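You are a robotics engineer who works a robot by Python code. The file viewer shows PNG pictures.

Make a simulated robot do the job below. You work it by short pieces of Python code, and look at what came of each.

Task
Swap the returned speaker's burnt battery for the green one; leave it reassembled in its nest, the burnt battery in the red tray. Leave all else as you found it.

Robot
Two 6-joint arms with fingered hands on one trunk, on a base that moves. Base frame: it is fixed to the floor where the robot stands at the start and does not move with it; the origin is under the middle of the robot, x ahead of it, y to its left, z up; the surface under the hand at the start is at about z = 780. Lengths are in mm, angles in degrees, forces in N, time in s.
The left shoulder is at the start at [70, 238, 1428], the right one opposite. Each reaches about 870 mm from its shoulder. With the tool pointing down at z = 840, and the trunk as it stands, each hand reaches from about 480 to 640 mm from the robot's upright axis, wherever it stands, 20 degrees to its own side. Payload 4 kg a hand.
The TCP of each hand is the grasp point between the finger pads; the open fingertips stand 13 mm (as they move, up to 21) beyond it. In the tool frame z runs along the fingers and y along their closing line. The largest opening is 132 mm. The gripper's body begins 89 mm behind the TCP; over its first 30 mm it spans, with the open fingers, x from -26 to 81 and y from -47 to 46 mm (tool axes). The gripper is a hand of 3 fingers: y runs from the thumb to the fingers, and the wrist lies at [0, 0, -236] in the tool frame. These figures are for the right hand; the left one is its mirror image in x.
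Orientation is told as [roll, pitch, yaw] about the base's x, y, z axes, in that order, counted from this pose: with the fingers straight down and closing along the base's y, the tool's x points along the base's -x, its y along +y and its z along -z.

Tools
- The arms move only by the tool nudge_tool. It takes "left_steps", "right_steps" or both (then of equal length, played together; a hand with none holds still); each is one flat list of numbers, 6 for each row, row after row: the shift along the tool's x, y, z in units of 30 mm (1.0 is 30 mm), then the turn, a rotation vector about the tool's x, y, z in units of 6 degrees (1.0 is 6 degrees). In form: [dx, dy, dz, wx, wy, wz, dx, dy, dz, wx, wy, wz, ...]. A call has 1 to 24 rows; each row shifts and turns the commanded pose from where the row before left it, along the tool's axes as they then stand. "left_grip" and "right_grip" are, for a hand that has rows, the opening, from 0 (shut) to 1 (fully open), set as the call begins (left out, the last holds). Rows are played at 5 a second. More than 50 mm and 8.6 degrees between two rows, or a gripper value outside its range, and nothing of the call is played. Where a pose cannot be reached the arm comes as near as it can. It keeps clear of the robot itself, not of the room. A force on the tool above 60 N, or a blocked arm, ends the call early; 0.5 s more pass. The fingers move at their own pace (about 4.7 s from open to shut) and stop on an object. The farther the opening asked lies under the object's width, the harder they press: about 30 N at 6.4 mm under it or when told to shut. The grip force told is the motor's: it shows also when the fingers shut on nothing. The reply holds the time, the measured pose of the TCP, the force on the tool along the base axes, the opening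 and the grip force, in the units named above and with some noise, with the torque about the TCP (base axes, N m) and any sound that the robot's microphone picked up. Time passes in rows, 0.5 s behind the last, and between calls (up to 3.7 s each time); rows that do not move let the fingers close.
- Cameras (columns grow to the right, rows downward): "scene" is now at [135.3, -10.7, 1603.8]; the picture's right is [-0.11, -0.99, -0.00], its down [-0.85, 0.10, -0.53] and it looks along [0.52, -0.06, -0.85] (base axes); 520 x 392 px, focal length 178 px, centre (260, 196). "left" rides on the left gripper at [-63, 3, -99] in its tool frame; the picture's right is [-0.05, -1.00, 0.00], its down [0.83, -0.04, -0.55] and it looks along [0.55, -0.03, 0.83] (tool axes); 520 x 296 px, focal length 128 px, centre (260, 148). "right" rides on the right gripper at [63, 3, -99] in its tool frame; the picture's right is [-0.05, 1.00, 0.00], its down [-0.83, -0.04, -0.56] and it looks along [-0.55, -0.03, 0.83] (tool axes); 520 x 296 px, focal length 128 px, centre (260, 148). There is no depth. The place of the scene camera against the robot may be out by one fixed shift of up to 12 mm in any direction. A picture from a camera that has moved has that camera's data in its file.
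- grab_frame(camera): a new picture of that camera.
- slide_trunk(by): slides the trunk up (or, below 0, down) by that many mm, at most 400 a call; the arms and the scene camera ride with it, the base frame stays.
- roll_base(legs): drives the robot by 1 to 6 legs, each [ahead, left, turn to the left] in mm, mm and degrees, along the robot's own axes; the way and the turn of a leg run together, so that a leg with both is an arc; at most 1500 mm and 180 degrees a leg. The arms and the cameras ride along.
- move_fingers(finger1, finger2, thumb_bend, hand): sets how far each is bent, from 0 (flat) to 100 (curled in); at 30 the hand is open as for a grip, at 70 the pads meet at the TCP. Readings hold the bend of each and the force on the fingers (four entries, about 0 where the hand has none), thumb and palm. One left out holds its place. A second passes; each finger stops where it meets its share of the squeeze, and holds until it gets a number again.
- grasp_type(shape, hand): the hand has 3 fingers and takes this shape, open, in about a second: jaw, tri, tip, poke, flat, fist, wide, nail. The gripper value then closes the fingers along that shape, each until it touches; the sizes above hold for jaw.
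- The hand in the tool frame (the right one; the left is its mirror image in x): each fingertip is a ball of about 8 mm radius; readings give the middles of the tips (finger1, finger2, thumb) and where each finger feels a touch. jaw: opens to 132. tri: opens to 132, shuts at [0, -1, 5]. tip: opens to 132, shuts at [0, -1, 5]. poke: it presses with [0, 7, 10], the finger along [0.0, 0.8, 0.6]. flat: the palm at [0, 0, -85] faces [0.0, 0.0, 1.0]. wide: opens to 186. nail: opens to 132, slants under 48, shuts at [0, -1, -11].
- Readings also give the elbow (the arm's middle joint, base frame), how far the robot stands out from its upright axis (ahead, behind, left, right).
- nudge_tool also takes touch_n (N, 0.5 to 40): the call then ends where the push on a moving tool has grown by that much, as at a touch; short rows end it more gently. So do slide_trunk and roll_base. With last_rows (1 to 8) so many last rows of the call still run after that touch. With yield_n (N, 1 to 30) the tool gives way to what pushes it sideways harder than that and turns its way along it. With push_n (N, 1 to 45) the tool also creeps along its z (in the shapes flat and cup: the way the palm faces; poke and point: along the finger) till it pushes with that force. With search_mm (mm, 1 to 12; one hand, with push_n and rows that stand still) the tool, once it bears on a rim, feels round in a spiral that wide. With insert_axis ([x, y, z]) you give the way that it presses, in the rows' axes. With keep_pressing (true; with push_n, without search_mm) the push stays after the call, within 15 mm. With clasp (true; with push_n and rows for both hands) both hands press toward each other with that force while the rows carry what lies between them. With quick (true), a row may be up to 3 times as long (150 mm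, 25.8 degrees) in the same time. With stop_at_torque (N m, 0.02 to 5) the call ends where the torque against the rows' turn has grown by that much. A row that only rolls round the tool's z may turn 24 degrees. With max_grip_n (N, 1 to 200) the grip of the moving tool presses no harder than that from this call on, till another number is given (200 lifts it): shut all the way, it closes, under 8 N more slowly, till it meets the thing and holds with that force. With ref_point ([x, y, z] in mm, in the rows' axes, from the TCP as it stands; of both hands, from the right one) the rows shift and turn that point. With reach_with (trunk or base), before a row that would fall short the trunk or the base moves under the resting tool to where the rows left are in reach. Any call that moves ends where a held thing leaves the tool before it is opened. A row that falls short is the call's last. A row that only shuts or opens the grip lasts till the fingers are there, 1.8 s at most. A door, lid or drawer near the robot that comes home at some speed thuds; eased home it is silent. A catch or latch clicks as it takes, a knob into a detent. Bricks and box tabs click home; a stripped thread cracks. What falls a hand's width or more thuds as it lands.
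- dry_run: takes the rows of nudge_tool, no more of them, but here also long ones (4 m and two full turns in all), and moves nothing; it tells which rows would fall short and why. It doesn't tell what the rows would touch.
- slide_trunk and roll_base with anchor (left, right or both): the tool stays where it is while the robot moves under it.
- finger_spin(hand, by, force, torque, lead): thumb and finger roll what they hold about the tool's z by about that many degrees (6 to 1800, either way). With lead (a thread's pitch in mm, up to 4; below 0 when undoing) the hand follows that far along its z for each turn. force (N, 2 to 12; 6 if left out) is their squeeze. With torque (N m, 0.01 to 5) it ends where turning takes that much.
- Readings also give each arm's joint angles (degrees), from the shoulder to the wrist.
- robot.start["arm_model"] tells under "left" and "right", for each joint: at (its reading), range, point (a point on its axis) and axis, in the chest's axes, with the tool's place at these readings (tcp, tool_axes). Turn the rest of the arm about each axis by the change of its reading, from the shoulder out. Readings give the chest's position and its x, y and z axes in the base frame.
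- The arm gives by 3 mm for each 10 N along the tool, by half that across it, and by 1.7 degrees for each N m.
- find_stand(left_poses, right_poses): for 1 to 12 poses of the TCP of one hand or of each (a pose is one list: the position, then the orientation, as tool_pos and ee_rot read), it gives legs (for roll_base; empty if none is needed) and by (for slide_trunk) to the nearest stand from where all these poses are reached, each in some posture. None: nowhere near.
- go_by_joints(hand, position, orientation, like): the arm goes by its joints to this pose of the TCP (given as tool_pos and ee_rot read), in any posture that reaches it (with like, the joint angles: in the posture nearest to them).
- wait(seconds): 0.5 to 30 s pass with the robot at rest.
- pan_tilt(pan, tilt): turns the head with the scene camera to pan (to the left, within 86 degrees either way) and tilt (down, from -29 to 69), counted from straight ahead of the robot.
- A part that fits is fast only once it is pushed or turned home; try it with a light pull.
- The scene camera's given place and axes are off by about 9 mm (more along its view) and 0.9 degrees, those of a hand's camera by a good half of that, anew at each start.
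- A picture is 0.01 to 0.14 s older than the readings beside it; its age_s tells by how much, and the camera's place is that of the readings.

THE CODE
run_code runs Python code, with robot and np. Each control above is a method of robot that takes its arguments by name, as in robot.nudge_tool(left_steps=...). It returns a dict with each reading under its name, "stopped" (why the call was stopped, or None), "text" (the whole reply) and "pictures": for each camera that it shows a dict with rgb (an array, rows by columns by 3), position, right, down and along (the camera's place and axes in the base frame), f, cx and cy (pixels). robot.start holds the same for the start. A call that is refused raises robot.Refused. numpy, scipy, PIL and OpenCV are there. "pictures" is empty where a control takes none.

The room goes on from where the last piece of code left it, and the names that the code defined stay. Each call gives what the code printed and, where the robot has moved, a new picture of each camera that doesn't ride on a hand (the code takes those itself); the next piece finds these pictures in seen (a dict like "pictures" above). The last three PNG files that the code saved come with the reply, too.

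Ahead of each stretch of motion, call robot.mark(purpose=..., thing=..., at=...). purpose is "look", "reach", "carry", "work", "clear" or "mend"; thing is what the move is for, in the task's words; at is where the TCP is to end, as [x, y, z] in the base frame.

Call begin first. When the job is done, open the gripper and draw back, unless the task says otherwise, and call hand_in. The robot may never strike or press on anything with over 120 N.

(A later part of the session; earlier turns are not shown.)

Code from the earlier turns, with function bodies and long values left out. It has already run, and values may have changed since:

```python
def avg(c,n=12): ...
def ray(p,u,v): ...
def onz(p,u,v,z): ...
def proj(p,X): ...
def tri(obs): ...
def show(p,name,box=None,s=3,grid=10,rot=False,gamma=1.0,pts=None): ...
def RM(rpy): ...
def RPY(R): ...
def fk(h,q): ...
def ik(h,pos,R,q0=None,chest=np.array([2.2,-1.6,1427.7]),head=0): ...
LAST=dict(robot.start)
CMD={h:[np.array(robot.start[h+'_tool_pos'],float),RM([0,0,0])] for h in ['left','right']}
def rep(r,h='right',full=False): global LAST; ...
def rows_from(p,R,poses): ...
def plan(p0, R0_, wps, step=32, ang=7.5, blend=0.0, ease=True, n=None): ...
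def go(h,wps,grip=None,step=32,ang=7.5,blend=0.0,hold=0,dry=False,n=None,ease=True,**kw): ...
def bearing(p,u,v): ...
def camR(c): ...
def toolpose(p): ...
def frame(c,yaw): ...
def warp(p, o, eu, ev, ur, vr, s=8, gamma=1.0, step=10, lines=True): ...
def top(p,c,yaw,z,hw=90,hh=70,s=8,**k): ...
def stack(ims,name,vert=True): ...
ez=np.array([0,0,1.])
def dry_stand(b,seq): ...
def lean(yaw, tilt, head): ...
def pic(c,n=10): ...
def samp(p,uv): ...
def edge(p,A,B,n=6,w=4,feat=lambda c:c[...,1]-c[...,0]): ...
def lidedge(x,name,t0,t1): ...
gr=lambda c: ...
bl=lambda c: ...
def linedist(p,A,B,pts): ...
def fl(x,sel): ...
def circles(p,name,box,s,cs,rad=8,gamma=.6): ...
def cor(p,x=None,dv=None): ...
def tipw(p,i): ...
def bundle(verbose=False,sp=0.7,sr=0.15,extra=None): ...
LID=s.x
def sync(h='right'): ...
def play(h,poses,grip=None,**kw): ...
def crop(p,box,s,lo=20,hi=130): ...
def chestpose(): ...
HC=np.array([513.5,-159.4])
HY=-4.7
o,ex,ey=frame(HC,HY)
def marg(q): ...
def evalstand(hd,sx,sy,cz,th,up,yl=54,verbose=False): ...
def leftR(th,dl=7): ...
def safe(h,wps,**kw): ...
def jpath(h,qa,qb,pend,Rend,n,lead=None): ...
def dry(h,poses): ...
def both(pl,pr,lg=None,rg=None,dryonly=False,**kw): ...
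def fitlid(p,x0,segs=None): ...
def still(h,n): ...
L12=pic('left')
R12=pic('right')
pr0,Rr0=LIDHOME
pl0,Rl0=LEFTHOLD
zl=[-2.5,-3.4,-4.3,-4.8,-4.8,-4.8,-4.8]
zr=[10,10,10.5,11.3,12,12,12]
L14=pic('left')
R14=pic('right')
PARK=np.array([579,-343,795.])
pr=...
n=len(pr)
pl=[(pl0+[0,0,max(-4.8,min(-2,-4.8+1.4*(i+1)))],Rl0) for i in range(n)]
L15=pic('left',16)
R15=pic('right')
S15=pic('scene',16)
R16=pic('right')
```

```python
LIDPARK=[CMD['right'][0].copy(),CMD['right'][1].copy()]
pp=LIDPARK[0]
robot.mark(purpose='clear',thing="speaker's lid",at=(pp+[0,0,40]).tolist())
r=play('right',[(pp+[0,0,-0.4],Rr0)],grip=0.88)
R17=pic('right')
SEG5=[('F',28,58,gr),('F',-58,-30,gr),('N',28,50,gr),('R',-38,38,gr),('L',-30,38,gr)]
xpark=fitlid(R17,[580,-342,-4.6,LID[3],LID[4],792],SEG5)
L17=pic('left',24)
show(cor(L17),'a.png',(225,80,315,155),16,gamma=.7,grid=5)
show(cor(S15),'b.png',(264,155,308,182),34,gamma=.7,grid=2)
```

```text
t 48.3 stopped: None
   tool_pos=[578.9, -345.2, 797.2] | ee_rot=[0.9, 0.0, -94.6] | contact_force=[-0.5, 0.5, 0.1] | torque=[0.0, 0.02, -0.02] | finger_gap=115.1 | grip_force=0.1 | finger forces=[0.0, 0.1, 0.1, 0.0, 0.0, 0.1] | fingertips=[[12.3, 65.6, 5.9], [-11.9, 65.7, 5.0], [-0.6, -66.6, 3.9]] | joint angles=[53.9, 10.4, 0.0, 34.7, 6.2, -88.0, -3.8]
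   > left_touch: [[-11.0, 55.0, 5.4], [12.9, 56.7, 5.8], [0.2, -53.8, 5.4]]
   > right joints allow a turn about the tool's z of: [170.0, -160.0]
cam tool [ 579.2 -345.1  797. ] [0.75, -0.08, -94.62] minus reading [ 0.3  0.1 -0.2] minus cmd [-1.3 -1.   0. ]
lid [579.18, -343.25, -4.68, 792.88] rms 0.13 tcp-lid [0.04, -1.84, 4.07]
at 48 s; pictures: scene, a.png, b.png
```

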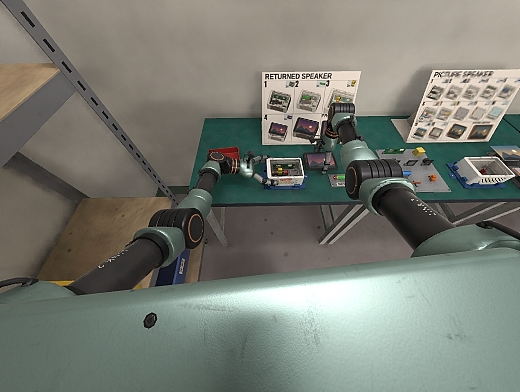

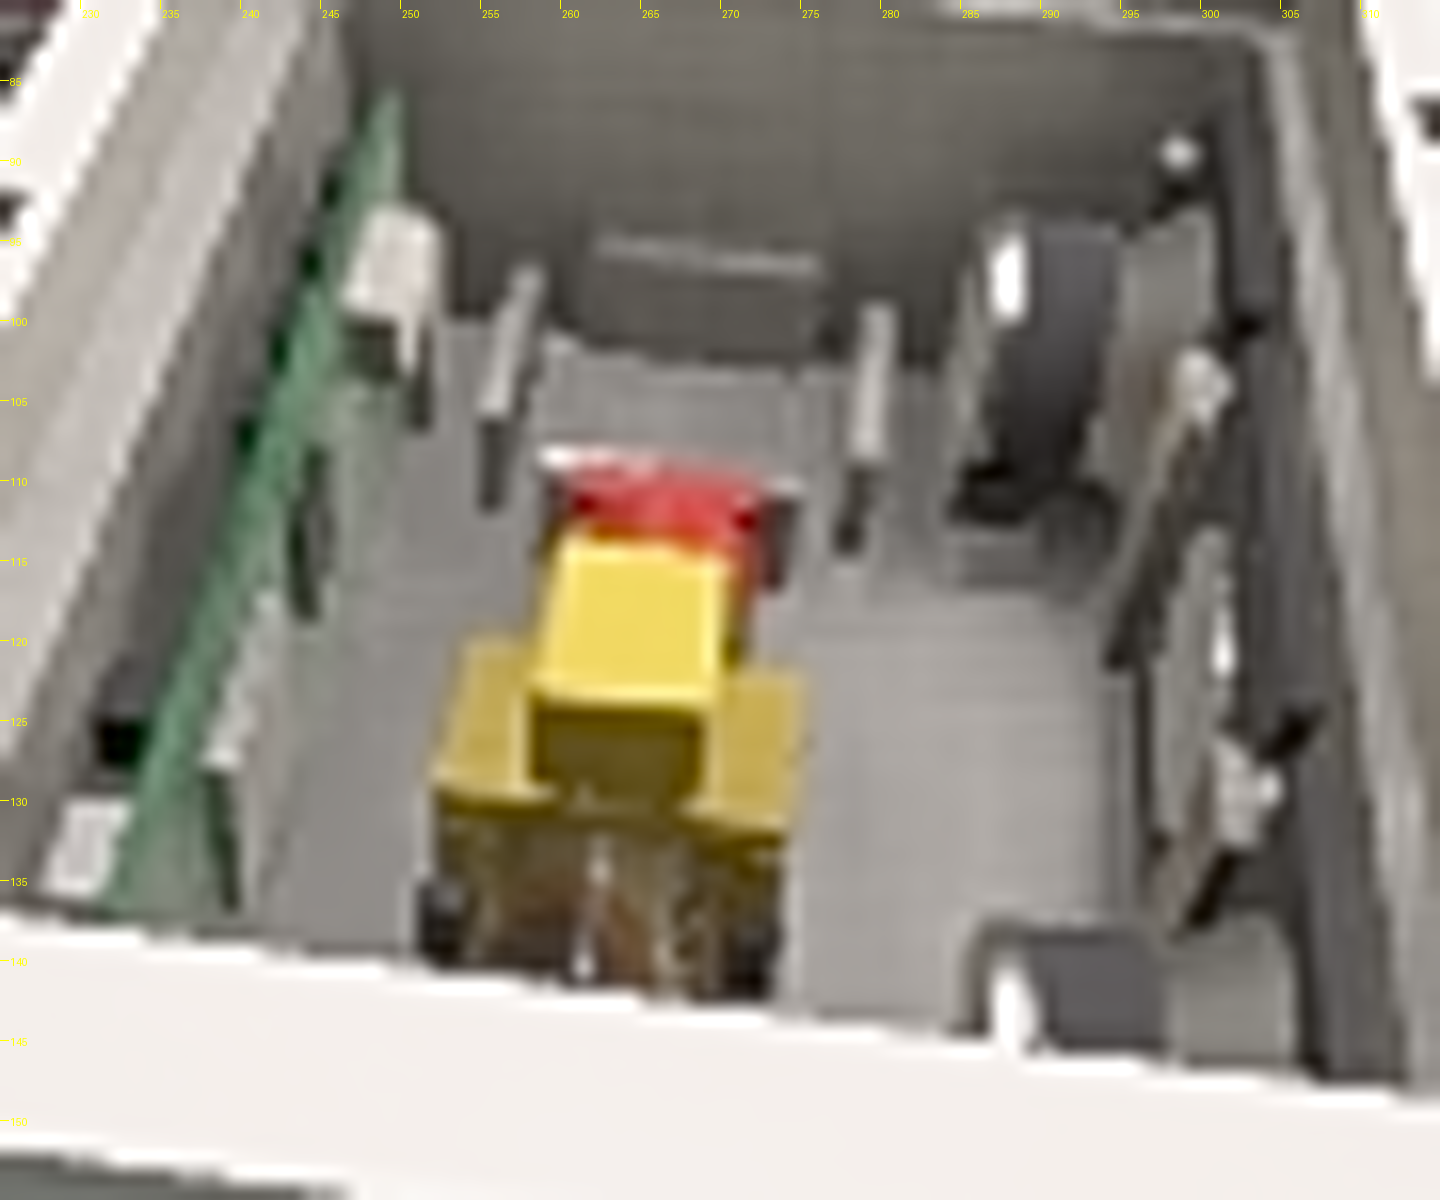

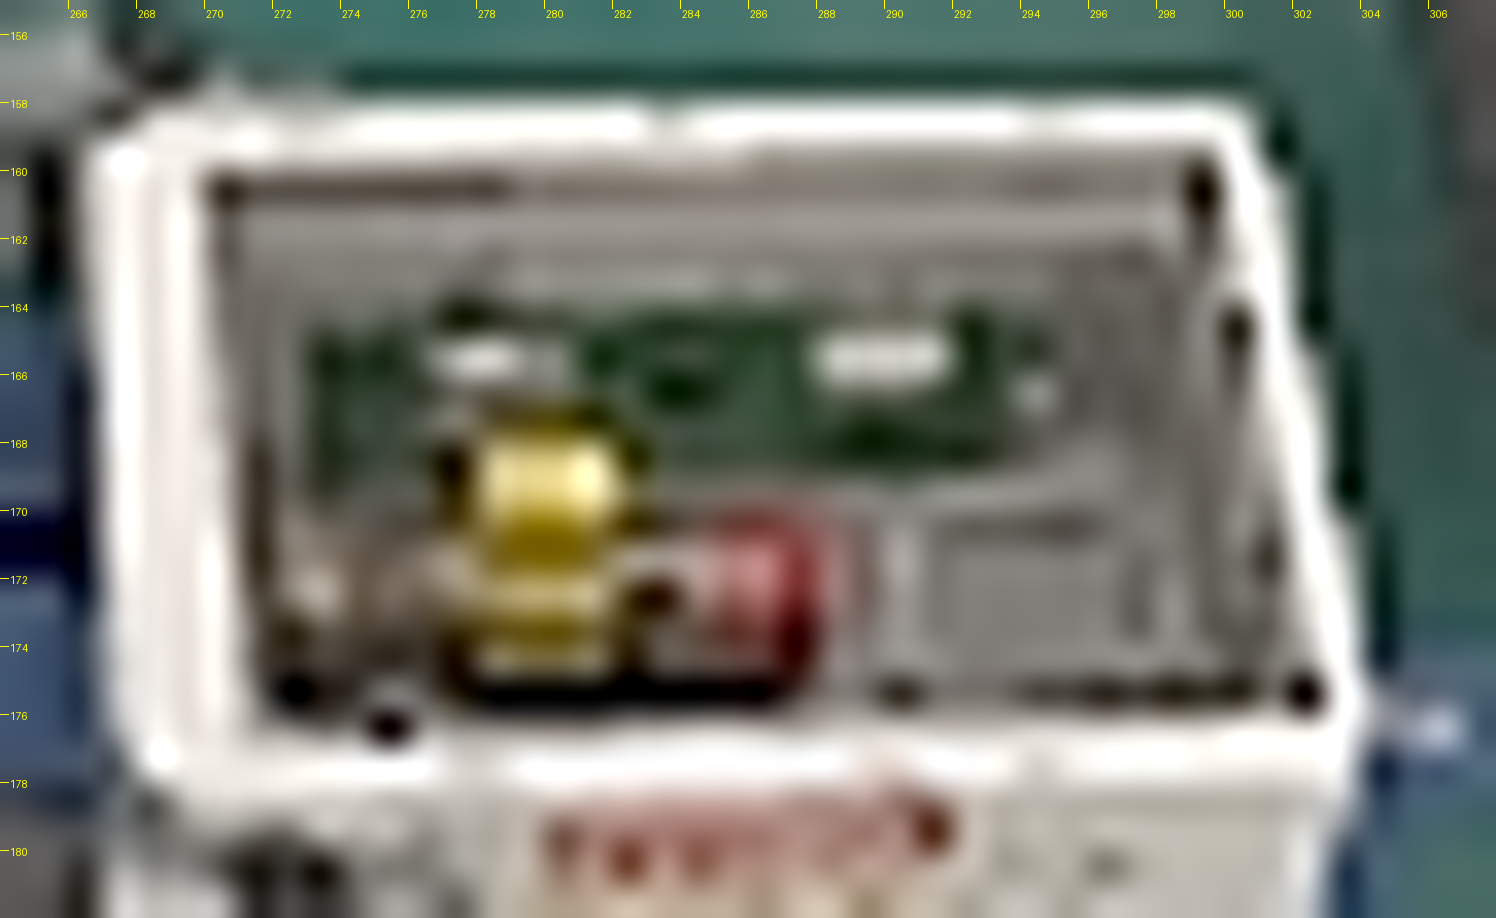

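```python
def loc(w): w=np.asarray(w)-o;return np.array([w@ex,w@ey,w[2]])
def W(x,y,z): return o+x*ex+y*ey+z*ez
stack([top(L17,HC,HY,842.5,s=6),top(S15,HC,HY,842.5,s=6)],'a.png')
Xk,res=tri([(cor(L17),264.6,119),(cor(S15),280,169)]);print('knob',loc(Xk),res)
for uv in [(259.8,113.5),(270.6,114.8),(269.7,124.2),(258.3,123.3)]: print(loc(onz(cor(L17),*uv,Xk[2])))
for nm,l,s_ in [('inner FL',(208.8,134.6),(270,160)),('inner FR',(242,67),(299.9,159.5)),('inner NR',(309,73.8),(303,176.2)),('inner NL',(323.6,149.7),(271.3,176.8))]:
    Xq,res=tri([(cor(L17),*l),(cor(S15),*s_)]);print(nm,loc(Xq),res)
# right finger shape at the lid grip, in the tool's y-z plane
def side(p,tp,tR,x,s=6,**k): return warp(p,tp+tR[:,0]*x,tR[:,1],tR[:,2],(100,-100),(-90,25),s,gamma=.7,**k)
stack([side(L12,R12['tp'],R12['tR'],0),side(L12,R12['tp'],R12['tR'],12)],'b.png')
```

```text
knob [  4.5  18.8 828.9] [array([0.2, 0.3]), array([ 0. , -0.1])]
[ 10.8  10.7 828.9]
[ -0.9  10.7 828.9]
[ -1.3  25.2 828.9]
[ 10.2  26.  828.9]
inner FL [ 44.6  59.4 841.4] [array([0.6, 0.6]), array([ 0. , -0.2])]
inner FR [ 46.8 -68.6 839.4] [array([0.4, 0.4]), array([ 0. , -0.2])]
inner NR [-44.5 -68.2 840.5] [array([0., 0.]), array([ 0., -0.])]
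inner NL [-44.8  58.4 840.7] [array([0.2, 0.5]), array([ 0.1, -0.1])]
at 48 s; pictures: a.png, b.png
```

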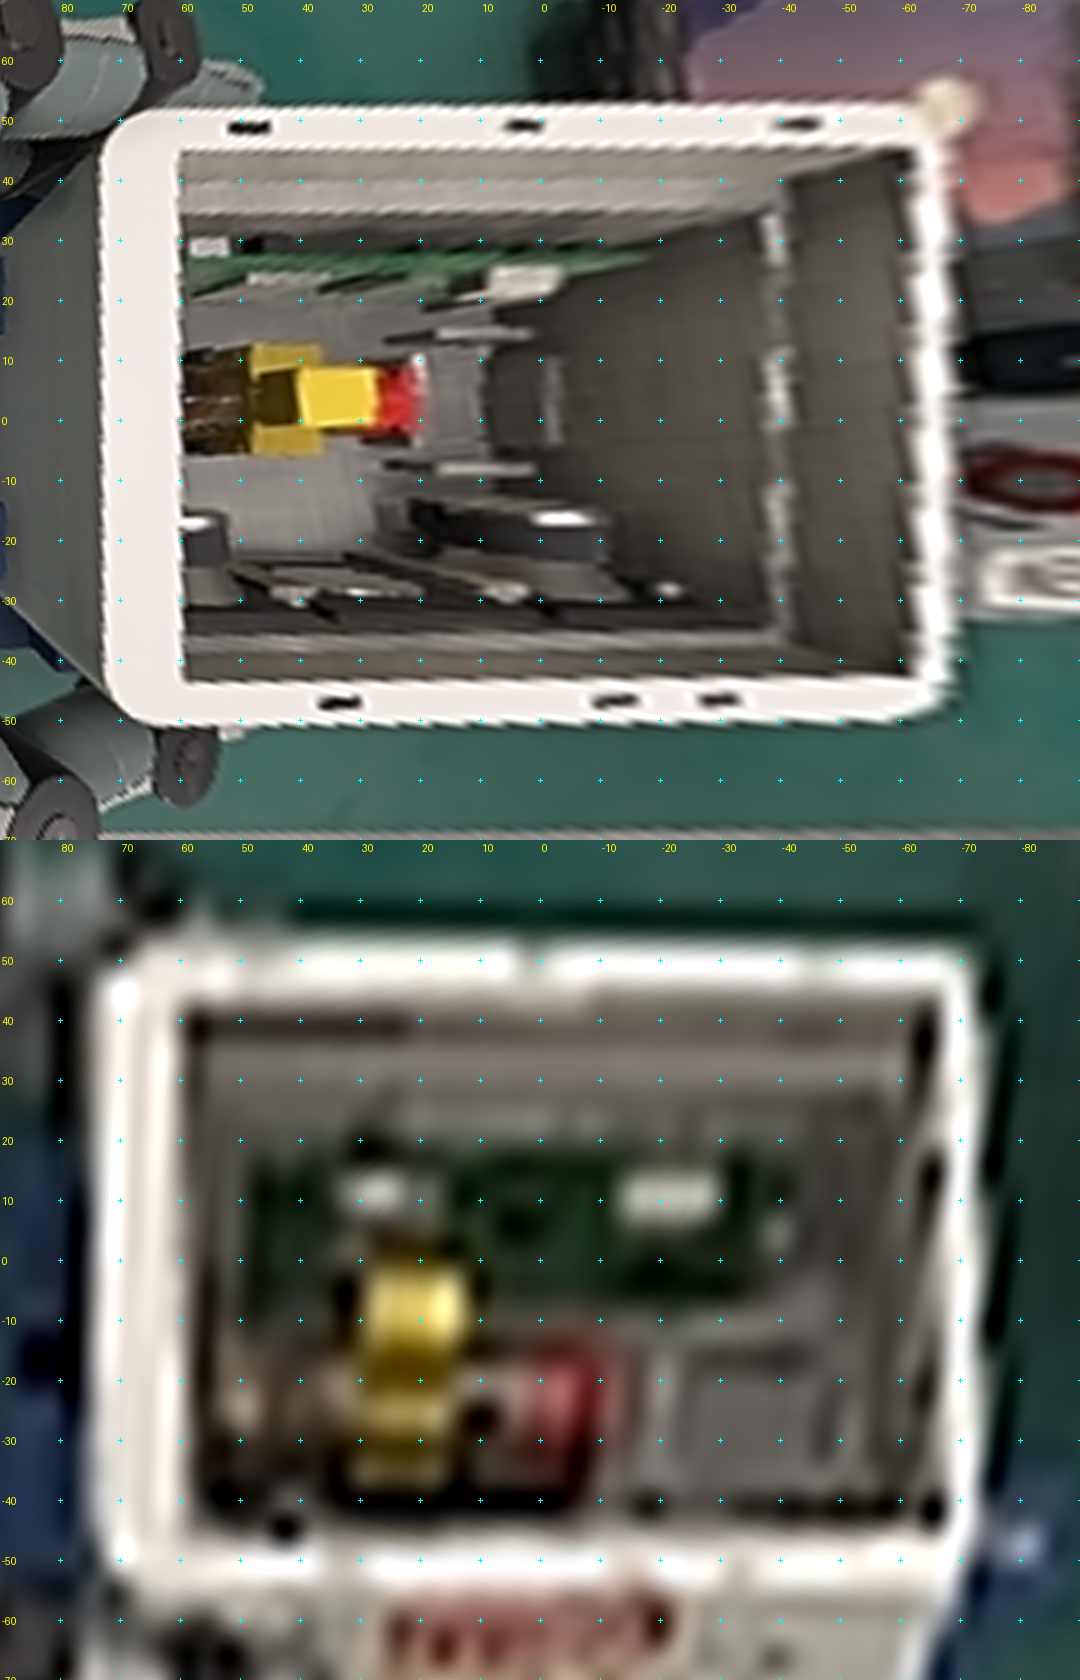

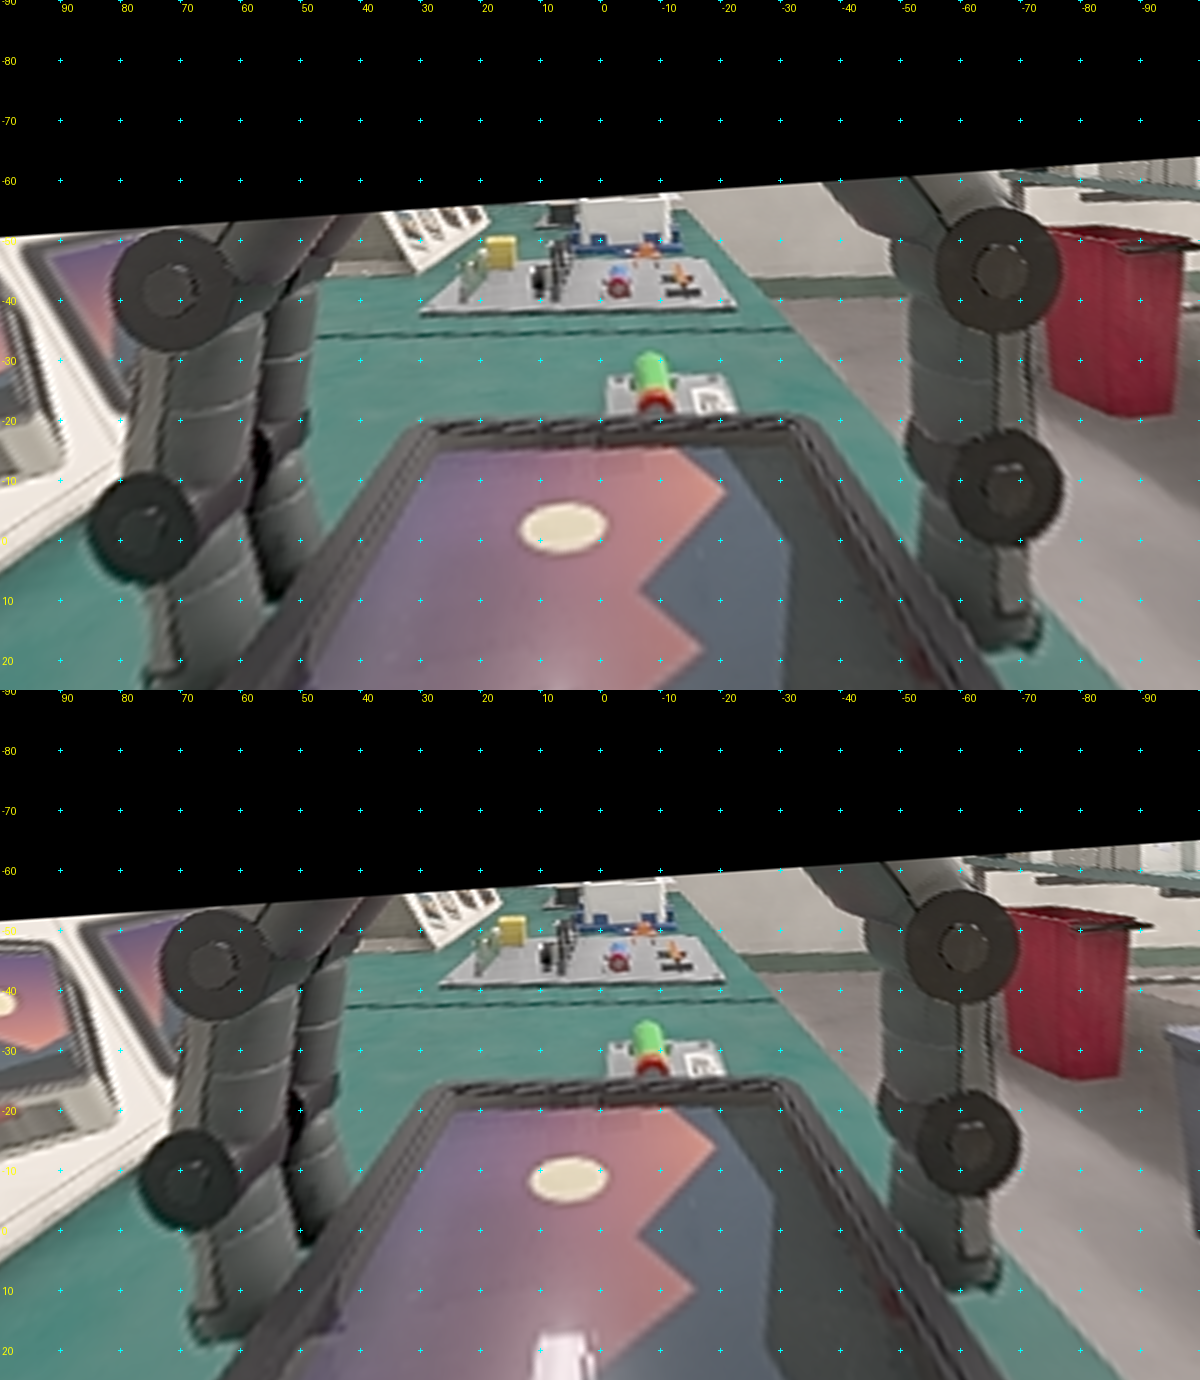

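```python
CMD['right'][0]=np.array([579.6,-344.8,797.0]);CMD['right'][1]=RM([0.75,-0.05,-94.62])
RB=RM([0,0,85.3]);HOV=W(4.7,19.5,866)
pa=np.array([574,-335,835.]);Ra=RM([0,0,-80])
P1=plan(*CMD['right'],[(CMD['right'][0]+[0,0,18],CMD['right'][1]),(pa,Ra)],step=20,ang=8)
P2=plan(pa,Ra,[([553,-290,874],RM([0,0,-25])),([527,-175,874],RM([0,0,55])),(HOV,RB)],ang=8.2,blend=2.5)
print(len(P1),len(P2))
save=[x.copy() for x in CMD['right']]
ok=dry('right',P1[-1:]+P2)
print(ik('right',HOV,RB,[38,-12,0,75,-10,-110,-170],np.array(LAST['chest position']),0.1))
if ok:
    r=play('right',P1)
    robot.mark(purpose='reach',thing="battery clamp",at=W(4.7,19.5,832).tolist())
    r=play('right',P2,grip=26/132)
    L18=pic('left',16);R18=pic('right',16)
    show(cor(L18),'a.png',(170,0,360,180),7,gamma=.7)
    show(cor(R18),'b.png',(160,0,360,200),6.5,gamma=.7)
    stack([side(L18,R18['tp'],R18['tR'],-9),side(L18,R18['tp'],R18['tR'],-20)],'c.png')
```

```text
4 22
23 rows; max 39.6 mm 14.6 deg; every row is in reach
right fingertips at the last pose, as now bent (base frame): [[453.0, -146.0, 860.0], [455.0, -122.0, 861.0], [586.0, -146.0, 863.0]]
(array([  40.4,  -12.3,    0. ,   70.7,   -9.9, -111.5, -170.8]), np.float64(2.2503765275171297e-13))
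t 49.5 stopped: None
   tool_pos=[573.4, -335.1, 835.4] | ee_rot=[0.0, 0.3, -80.0] | contact_force=[0.3, 0.6, 0.4] | torque=[0.0, 0.01, -0.01] | finger_gap=115.2 | grip_force=0.1 | finger forces=[0.1, 0.0, 0.1, 0.0, 0.0, 0.0] | fingertips=[[12.3, 65.6, 5.9], [-11.9, 65.7, 5.0], [-0.6, -66.6, 3.9]] | joint angles=[51.9, 10.1, 0.0, 45.4, 6.5, -97.5, -17.0]
   > left_touch: [[-10.3, 54.4, 5.0], [13.3, 57.4, 5.6], [0.4, -53.6, 4.5]]
   > right joints allow a turn about the tool's z of: [190.0, -150.0]
t 54.9 stopped: None
   tool_pos=[520.7, -139.5, 866.7] | ee_rot=[0.0, -0.2, 85.2] | contact_force=[-0.6, -0.7, 0.2] | torque=[0.03, 0.0, -0.01] | finger_gap=24.8 | grip_force=0.1 | finger forces=[0.0, 0.0, 0.0, 0.0, 0.0, 0.0] | fingertips=[[12.6, 20.6, 4.5], [-11.7, 20.5, 4.8], [0.1, -22.2, 4.2]] | joint angles=[40.4, -12.3, 0.0, 71.3, -9.8, -111.8, -170.8]
   > left_touch: [[-11.9, 54.8, 4.5], [13.9, 56.9, 6.2], [0.4, -54.1, 4.8]]
   > right joints allow a turn about the tool's z of: [340.0, 0.0]
cam tool [ 520.  -139.1  866.1] [-0.25, -0.23, 85.27] minus reading [-0.7  0.4 -0.6] minus cmd [0.3 1.3 0.1]
at 55 s; pictures: scene, a.png, b.png, c.png
```

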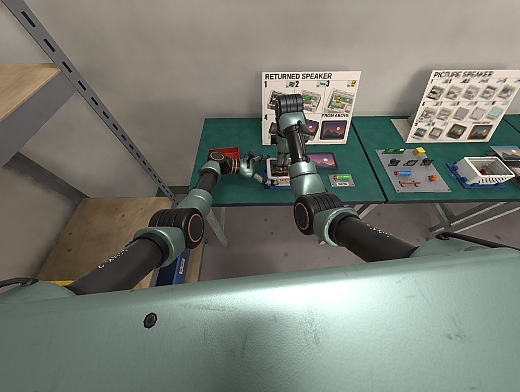

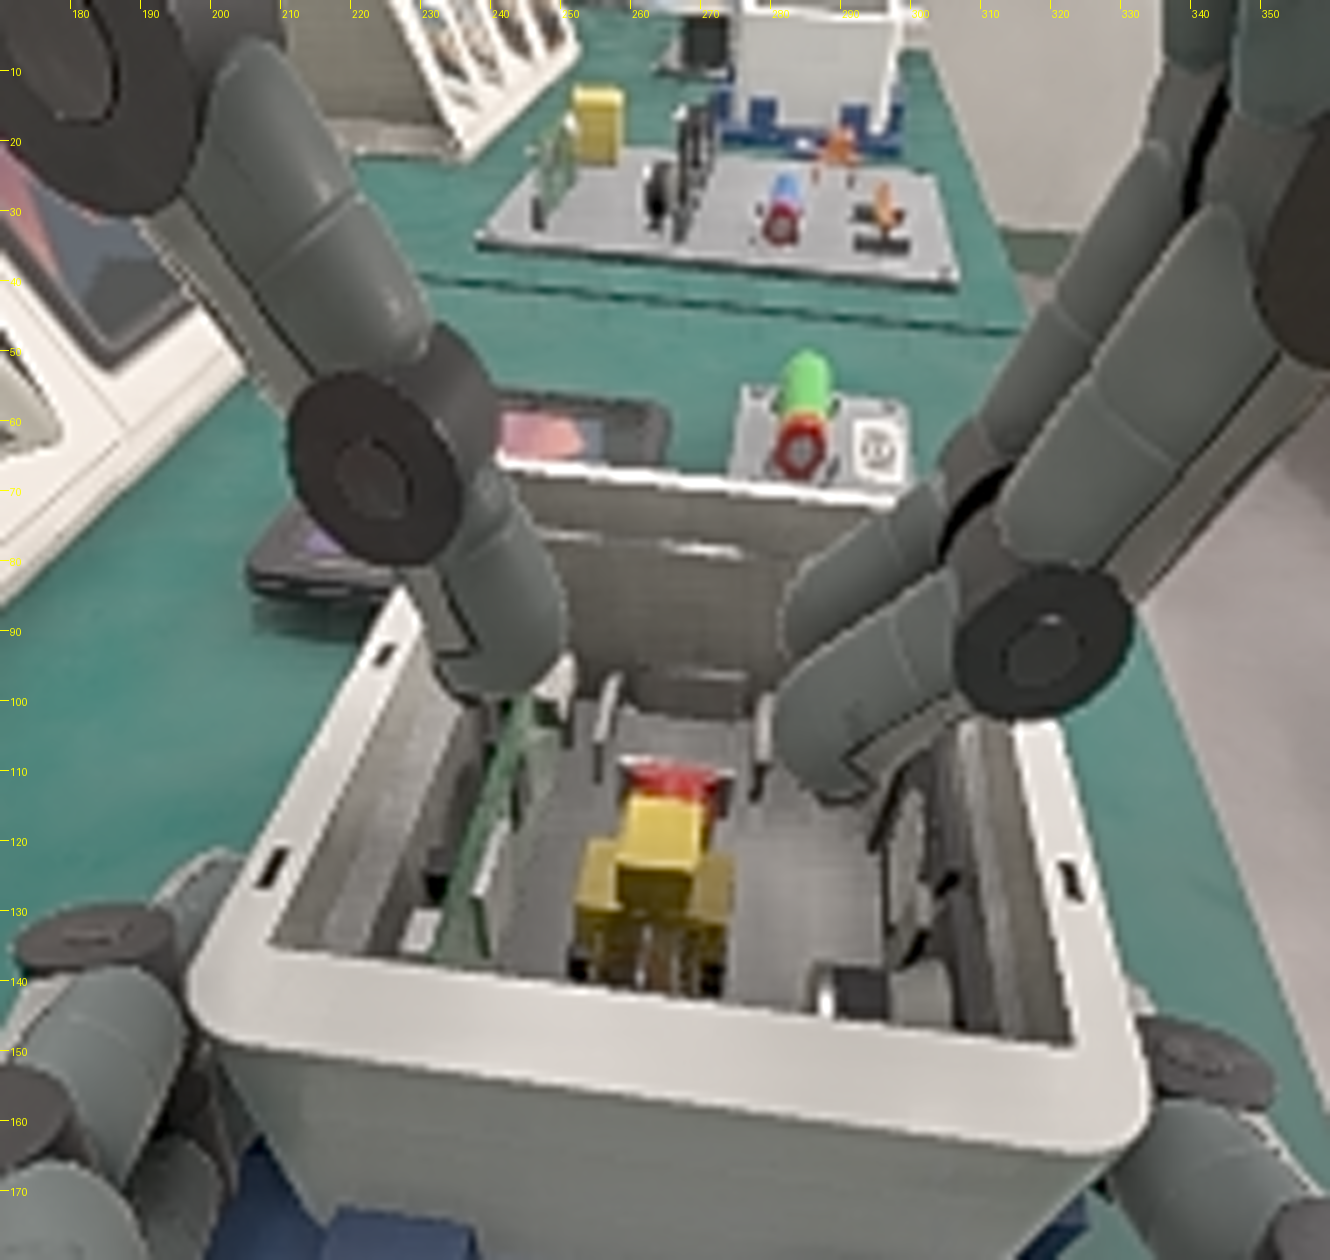

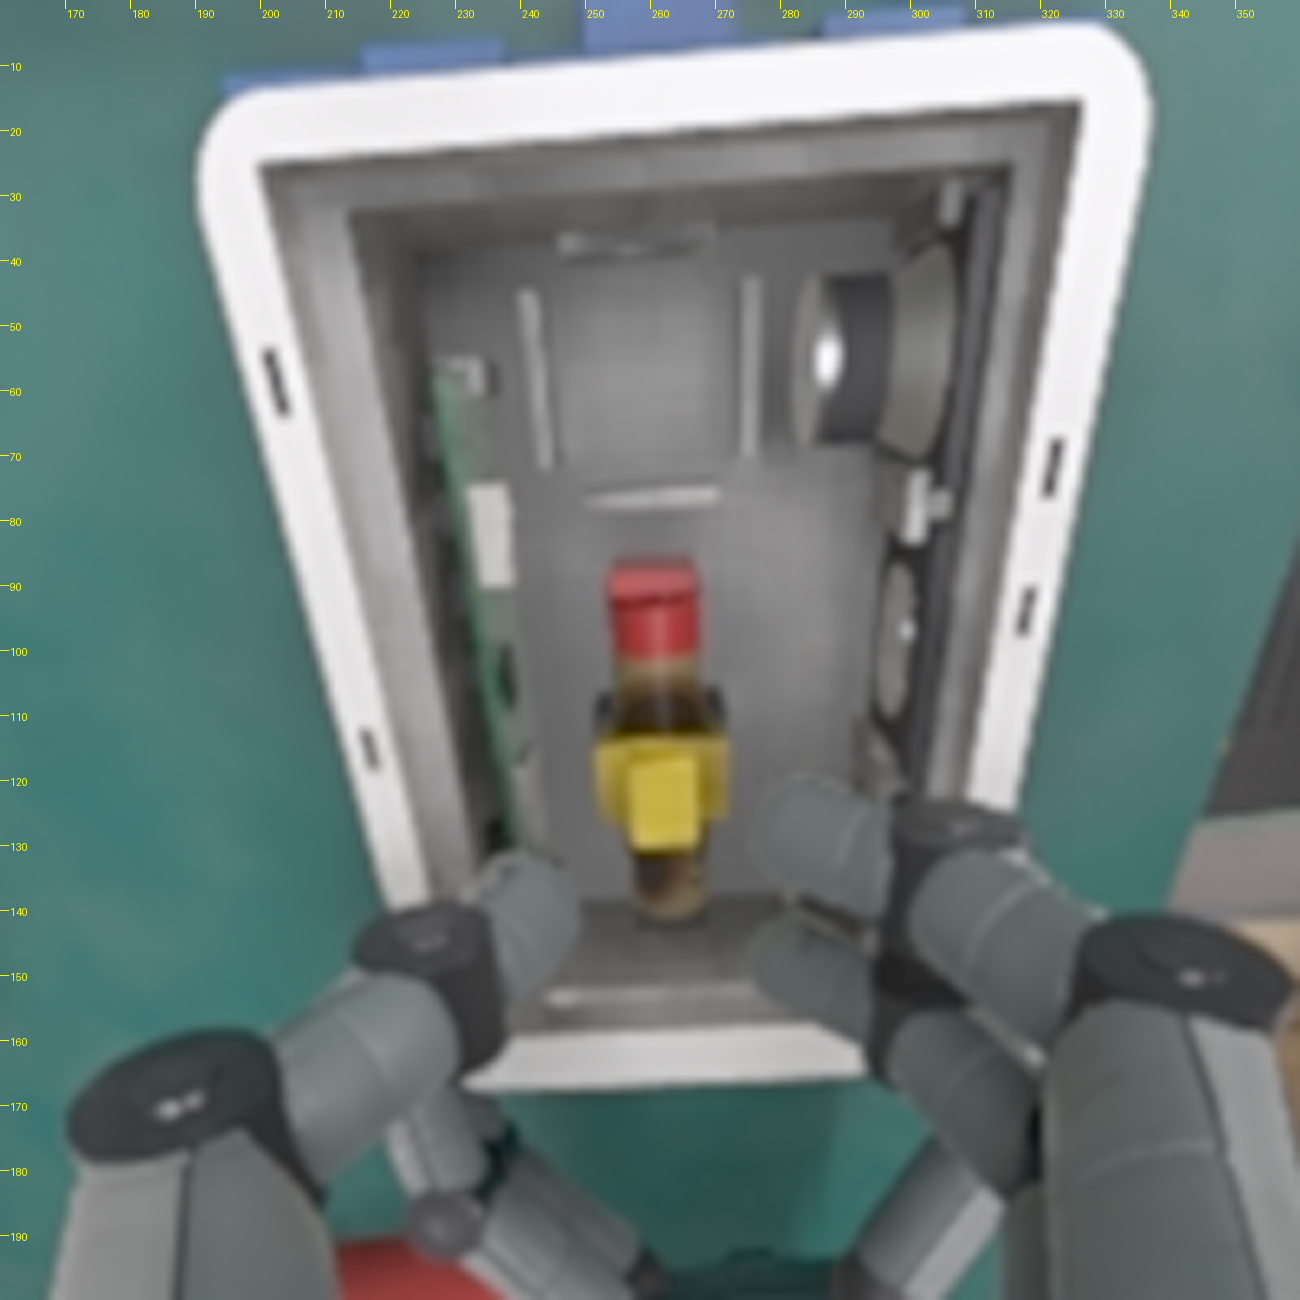

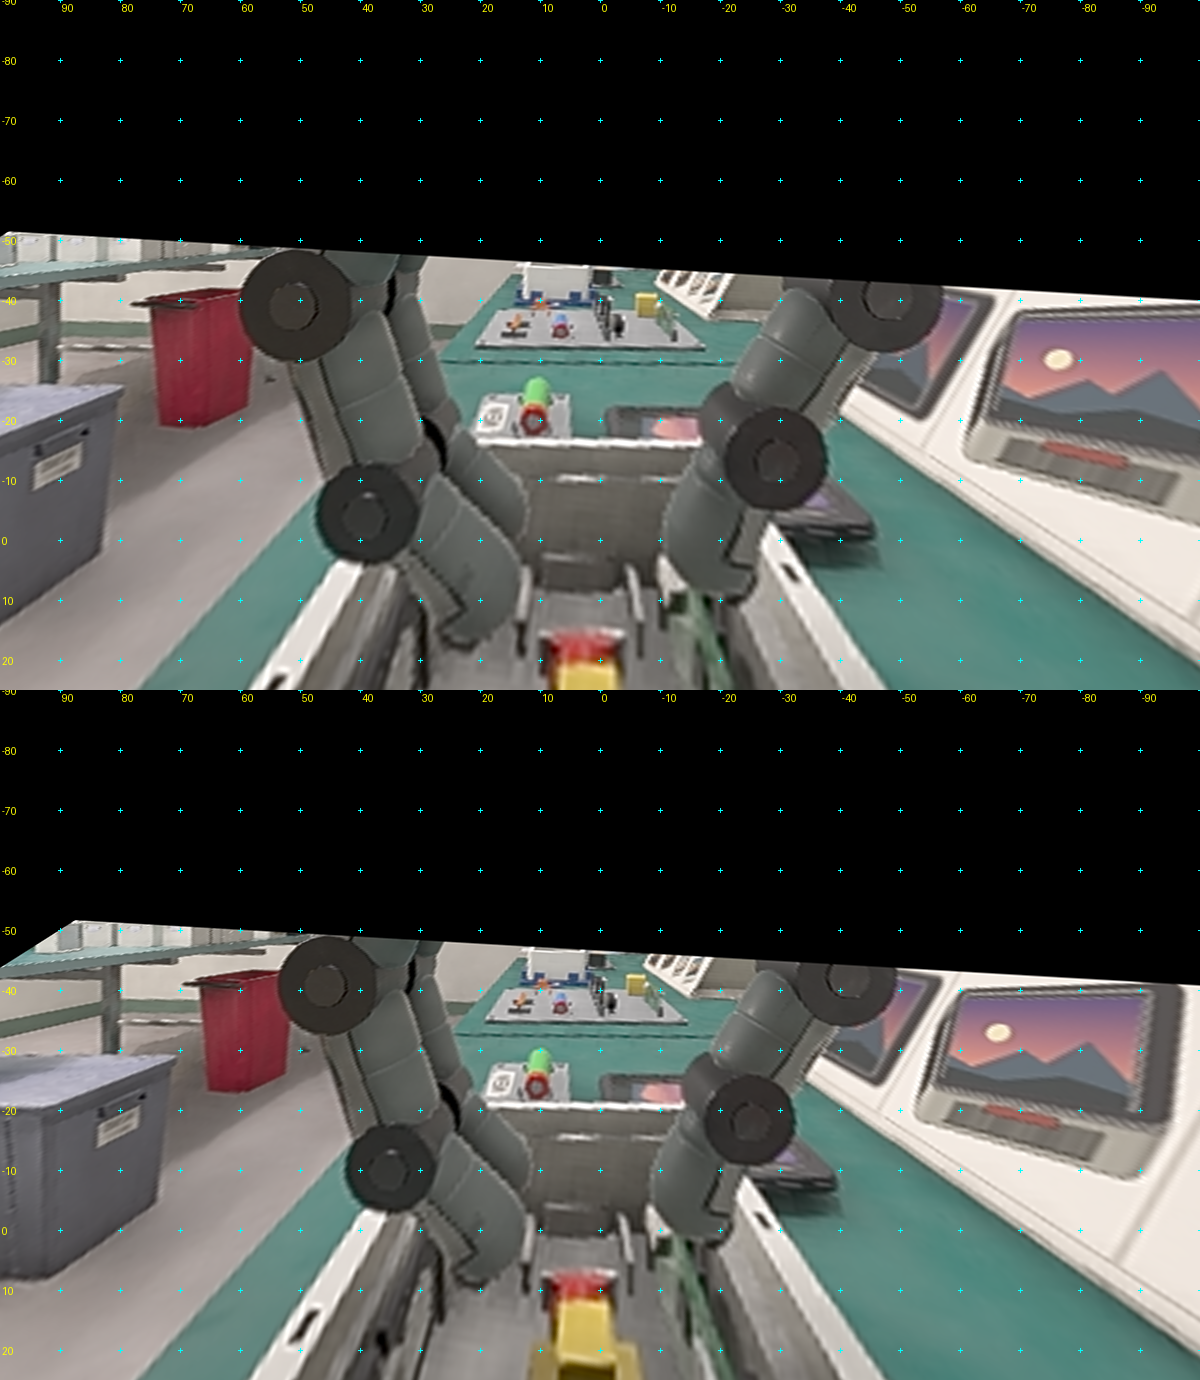

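```python
R18=pic('right',30);L18=pic('left',30)
show(cor(R18),'a.png',(225,72,310,160),14,gamma=.7,grid=5)
show(cor(L18),'b.png',(240,102,290,148),26,gamma=.55,grid=2)
show(cor(L17),'c.png',(190,55,340,170),10,gamma=1.2,grid=5)
def blob(p,u,v,w=3,h=5):
    a=p['rgb'].mean(2);U,V=np.meshgrid(np.arange(int(u)-w,int(u)+w+1),np.arange(int(v)-h,int(v)+h+1));b=a[V,U];t=np.clip((np.percentile(b,70)*.85-b),0,None)
    return round(((U+.5)*t).sum()/t.sum(),2),round(((V+.5)*t).sum()/t.sum(),2)
for nm,a,b in [('s1',(202.5,58.5),(235.8,73)),('s2',(217,115.2),(225.2,93.3)),('s3',(322,71.8),(314.6,87.3)),('s4',(317.8,94),(316.4,95.8))]:
    print(nm,blob(R18,*a,2,7),blob(L17,*b,1,2))
```

```text
cam tool [ 520.  -139.1  866.1] [-0.25, -0.23, 85.27] minus reading [-0.7  0.4 -0.6] minus cmd [0.3 1.3 0.1]
s1 (np.float64(202.5), np.float64(58.8)) (np.float64(235.83), np.float64(73.26))
s2 (np.float64(217.1), np.float64(114.98)) (np.float64(225.19), np.float64(93.55))
s3 (np.float64(321.99), np.float64(72.03)) (np.float64(314.46), np.float64(87.51))
s4 (np.float64(317.85), np.float64(94.2)) (np.float64(316.4), np.float64(95.97))
at 55 s; pictures: a.png, b.png, c.png
```

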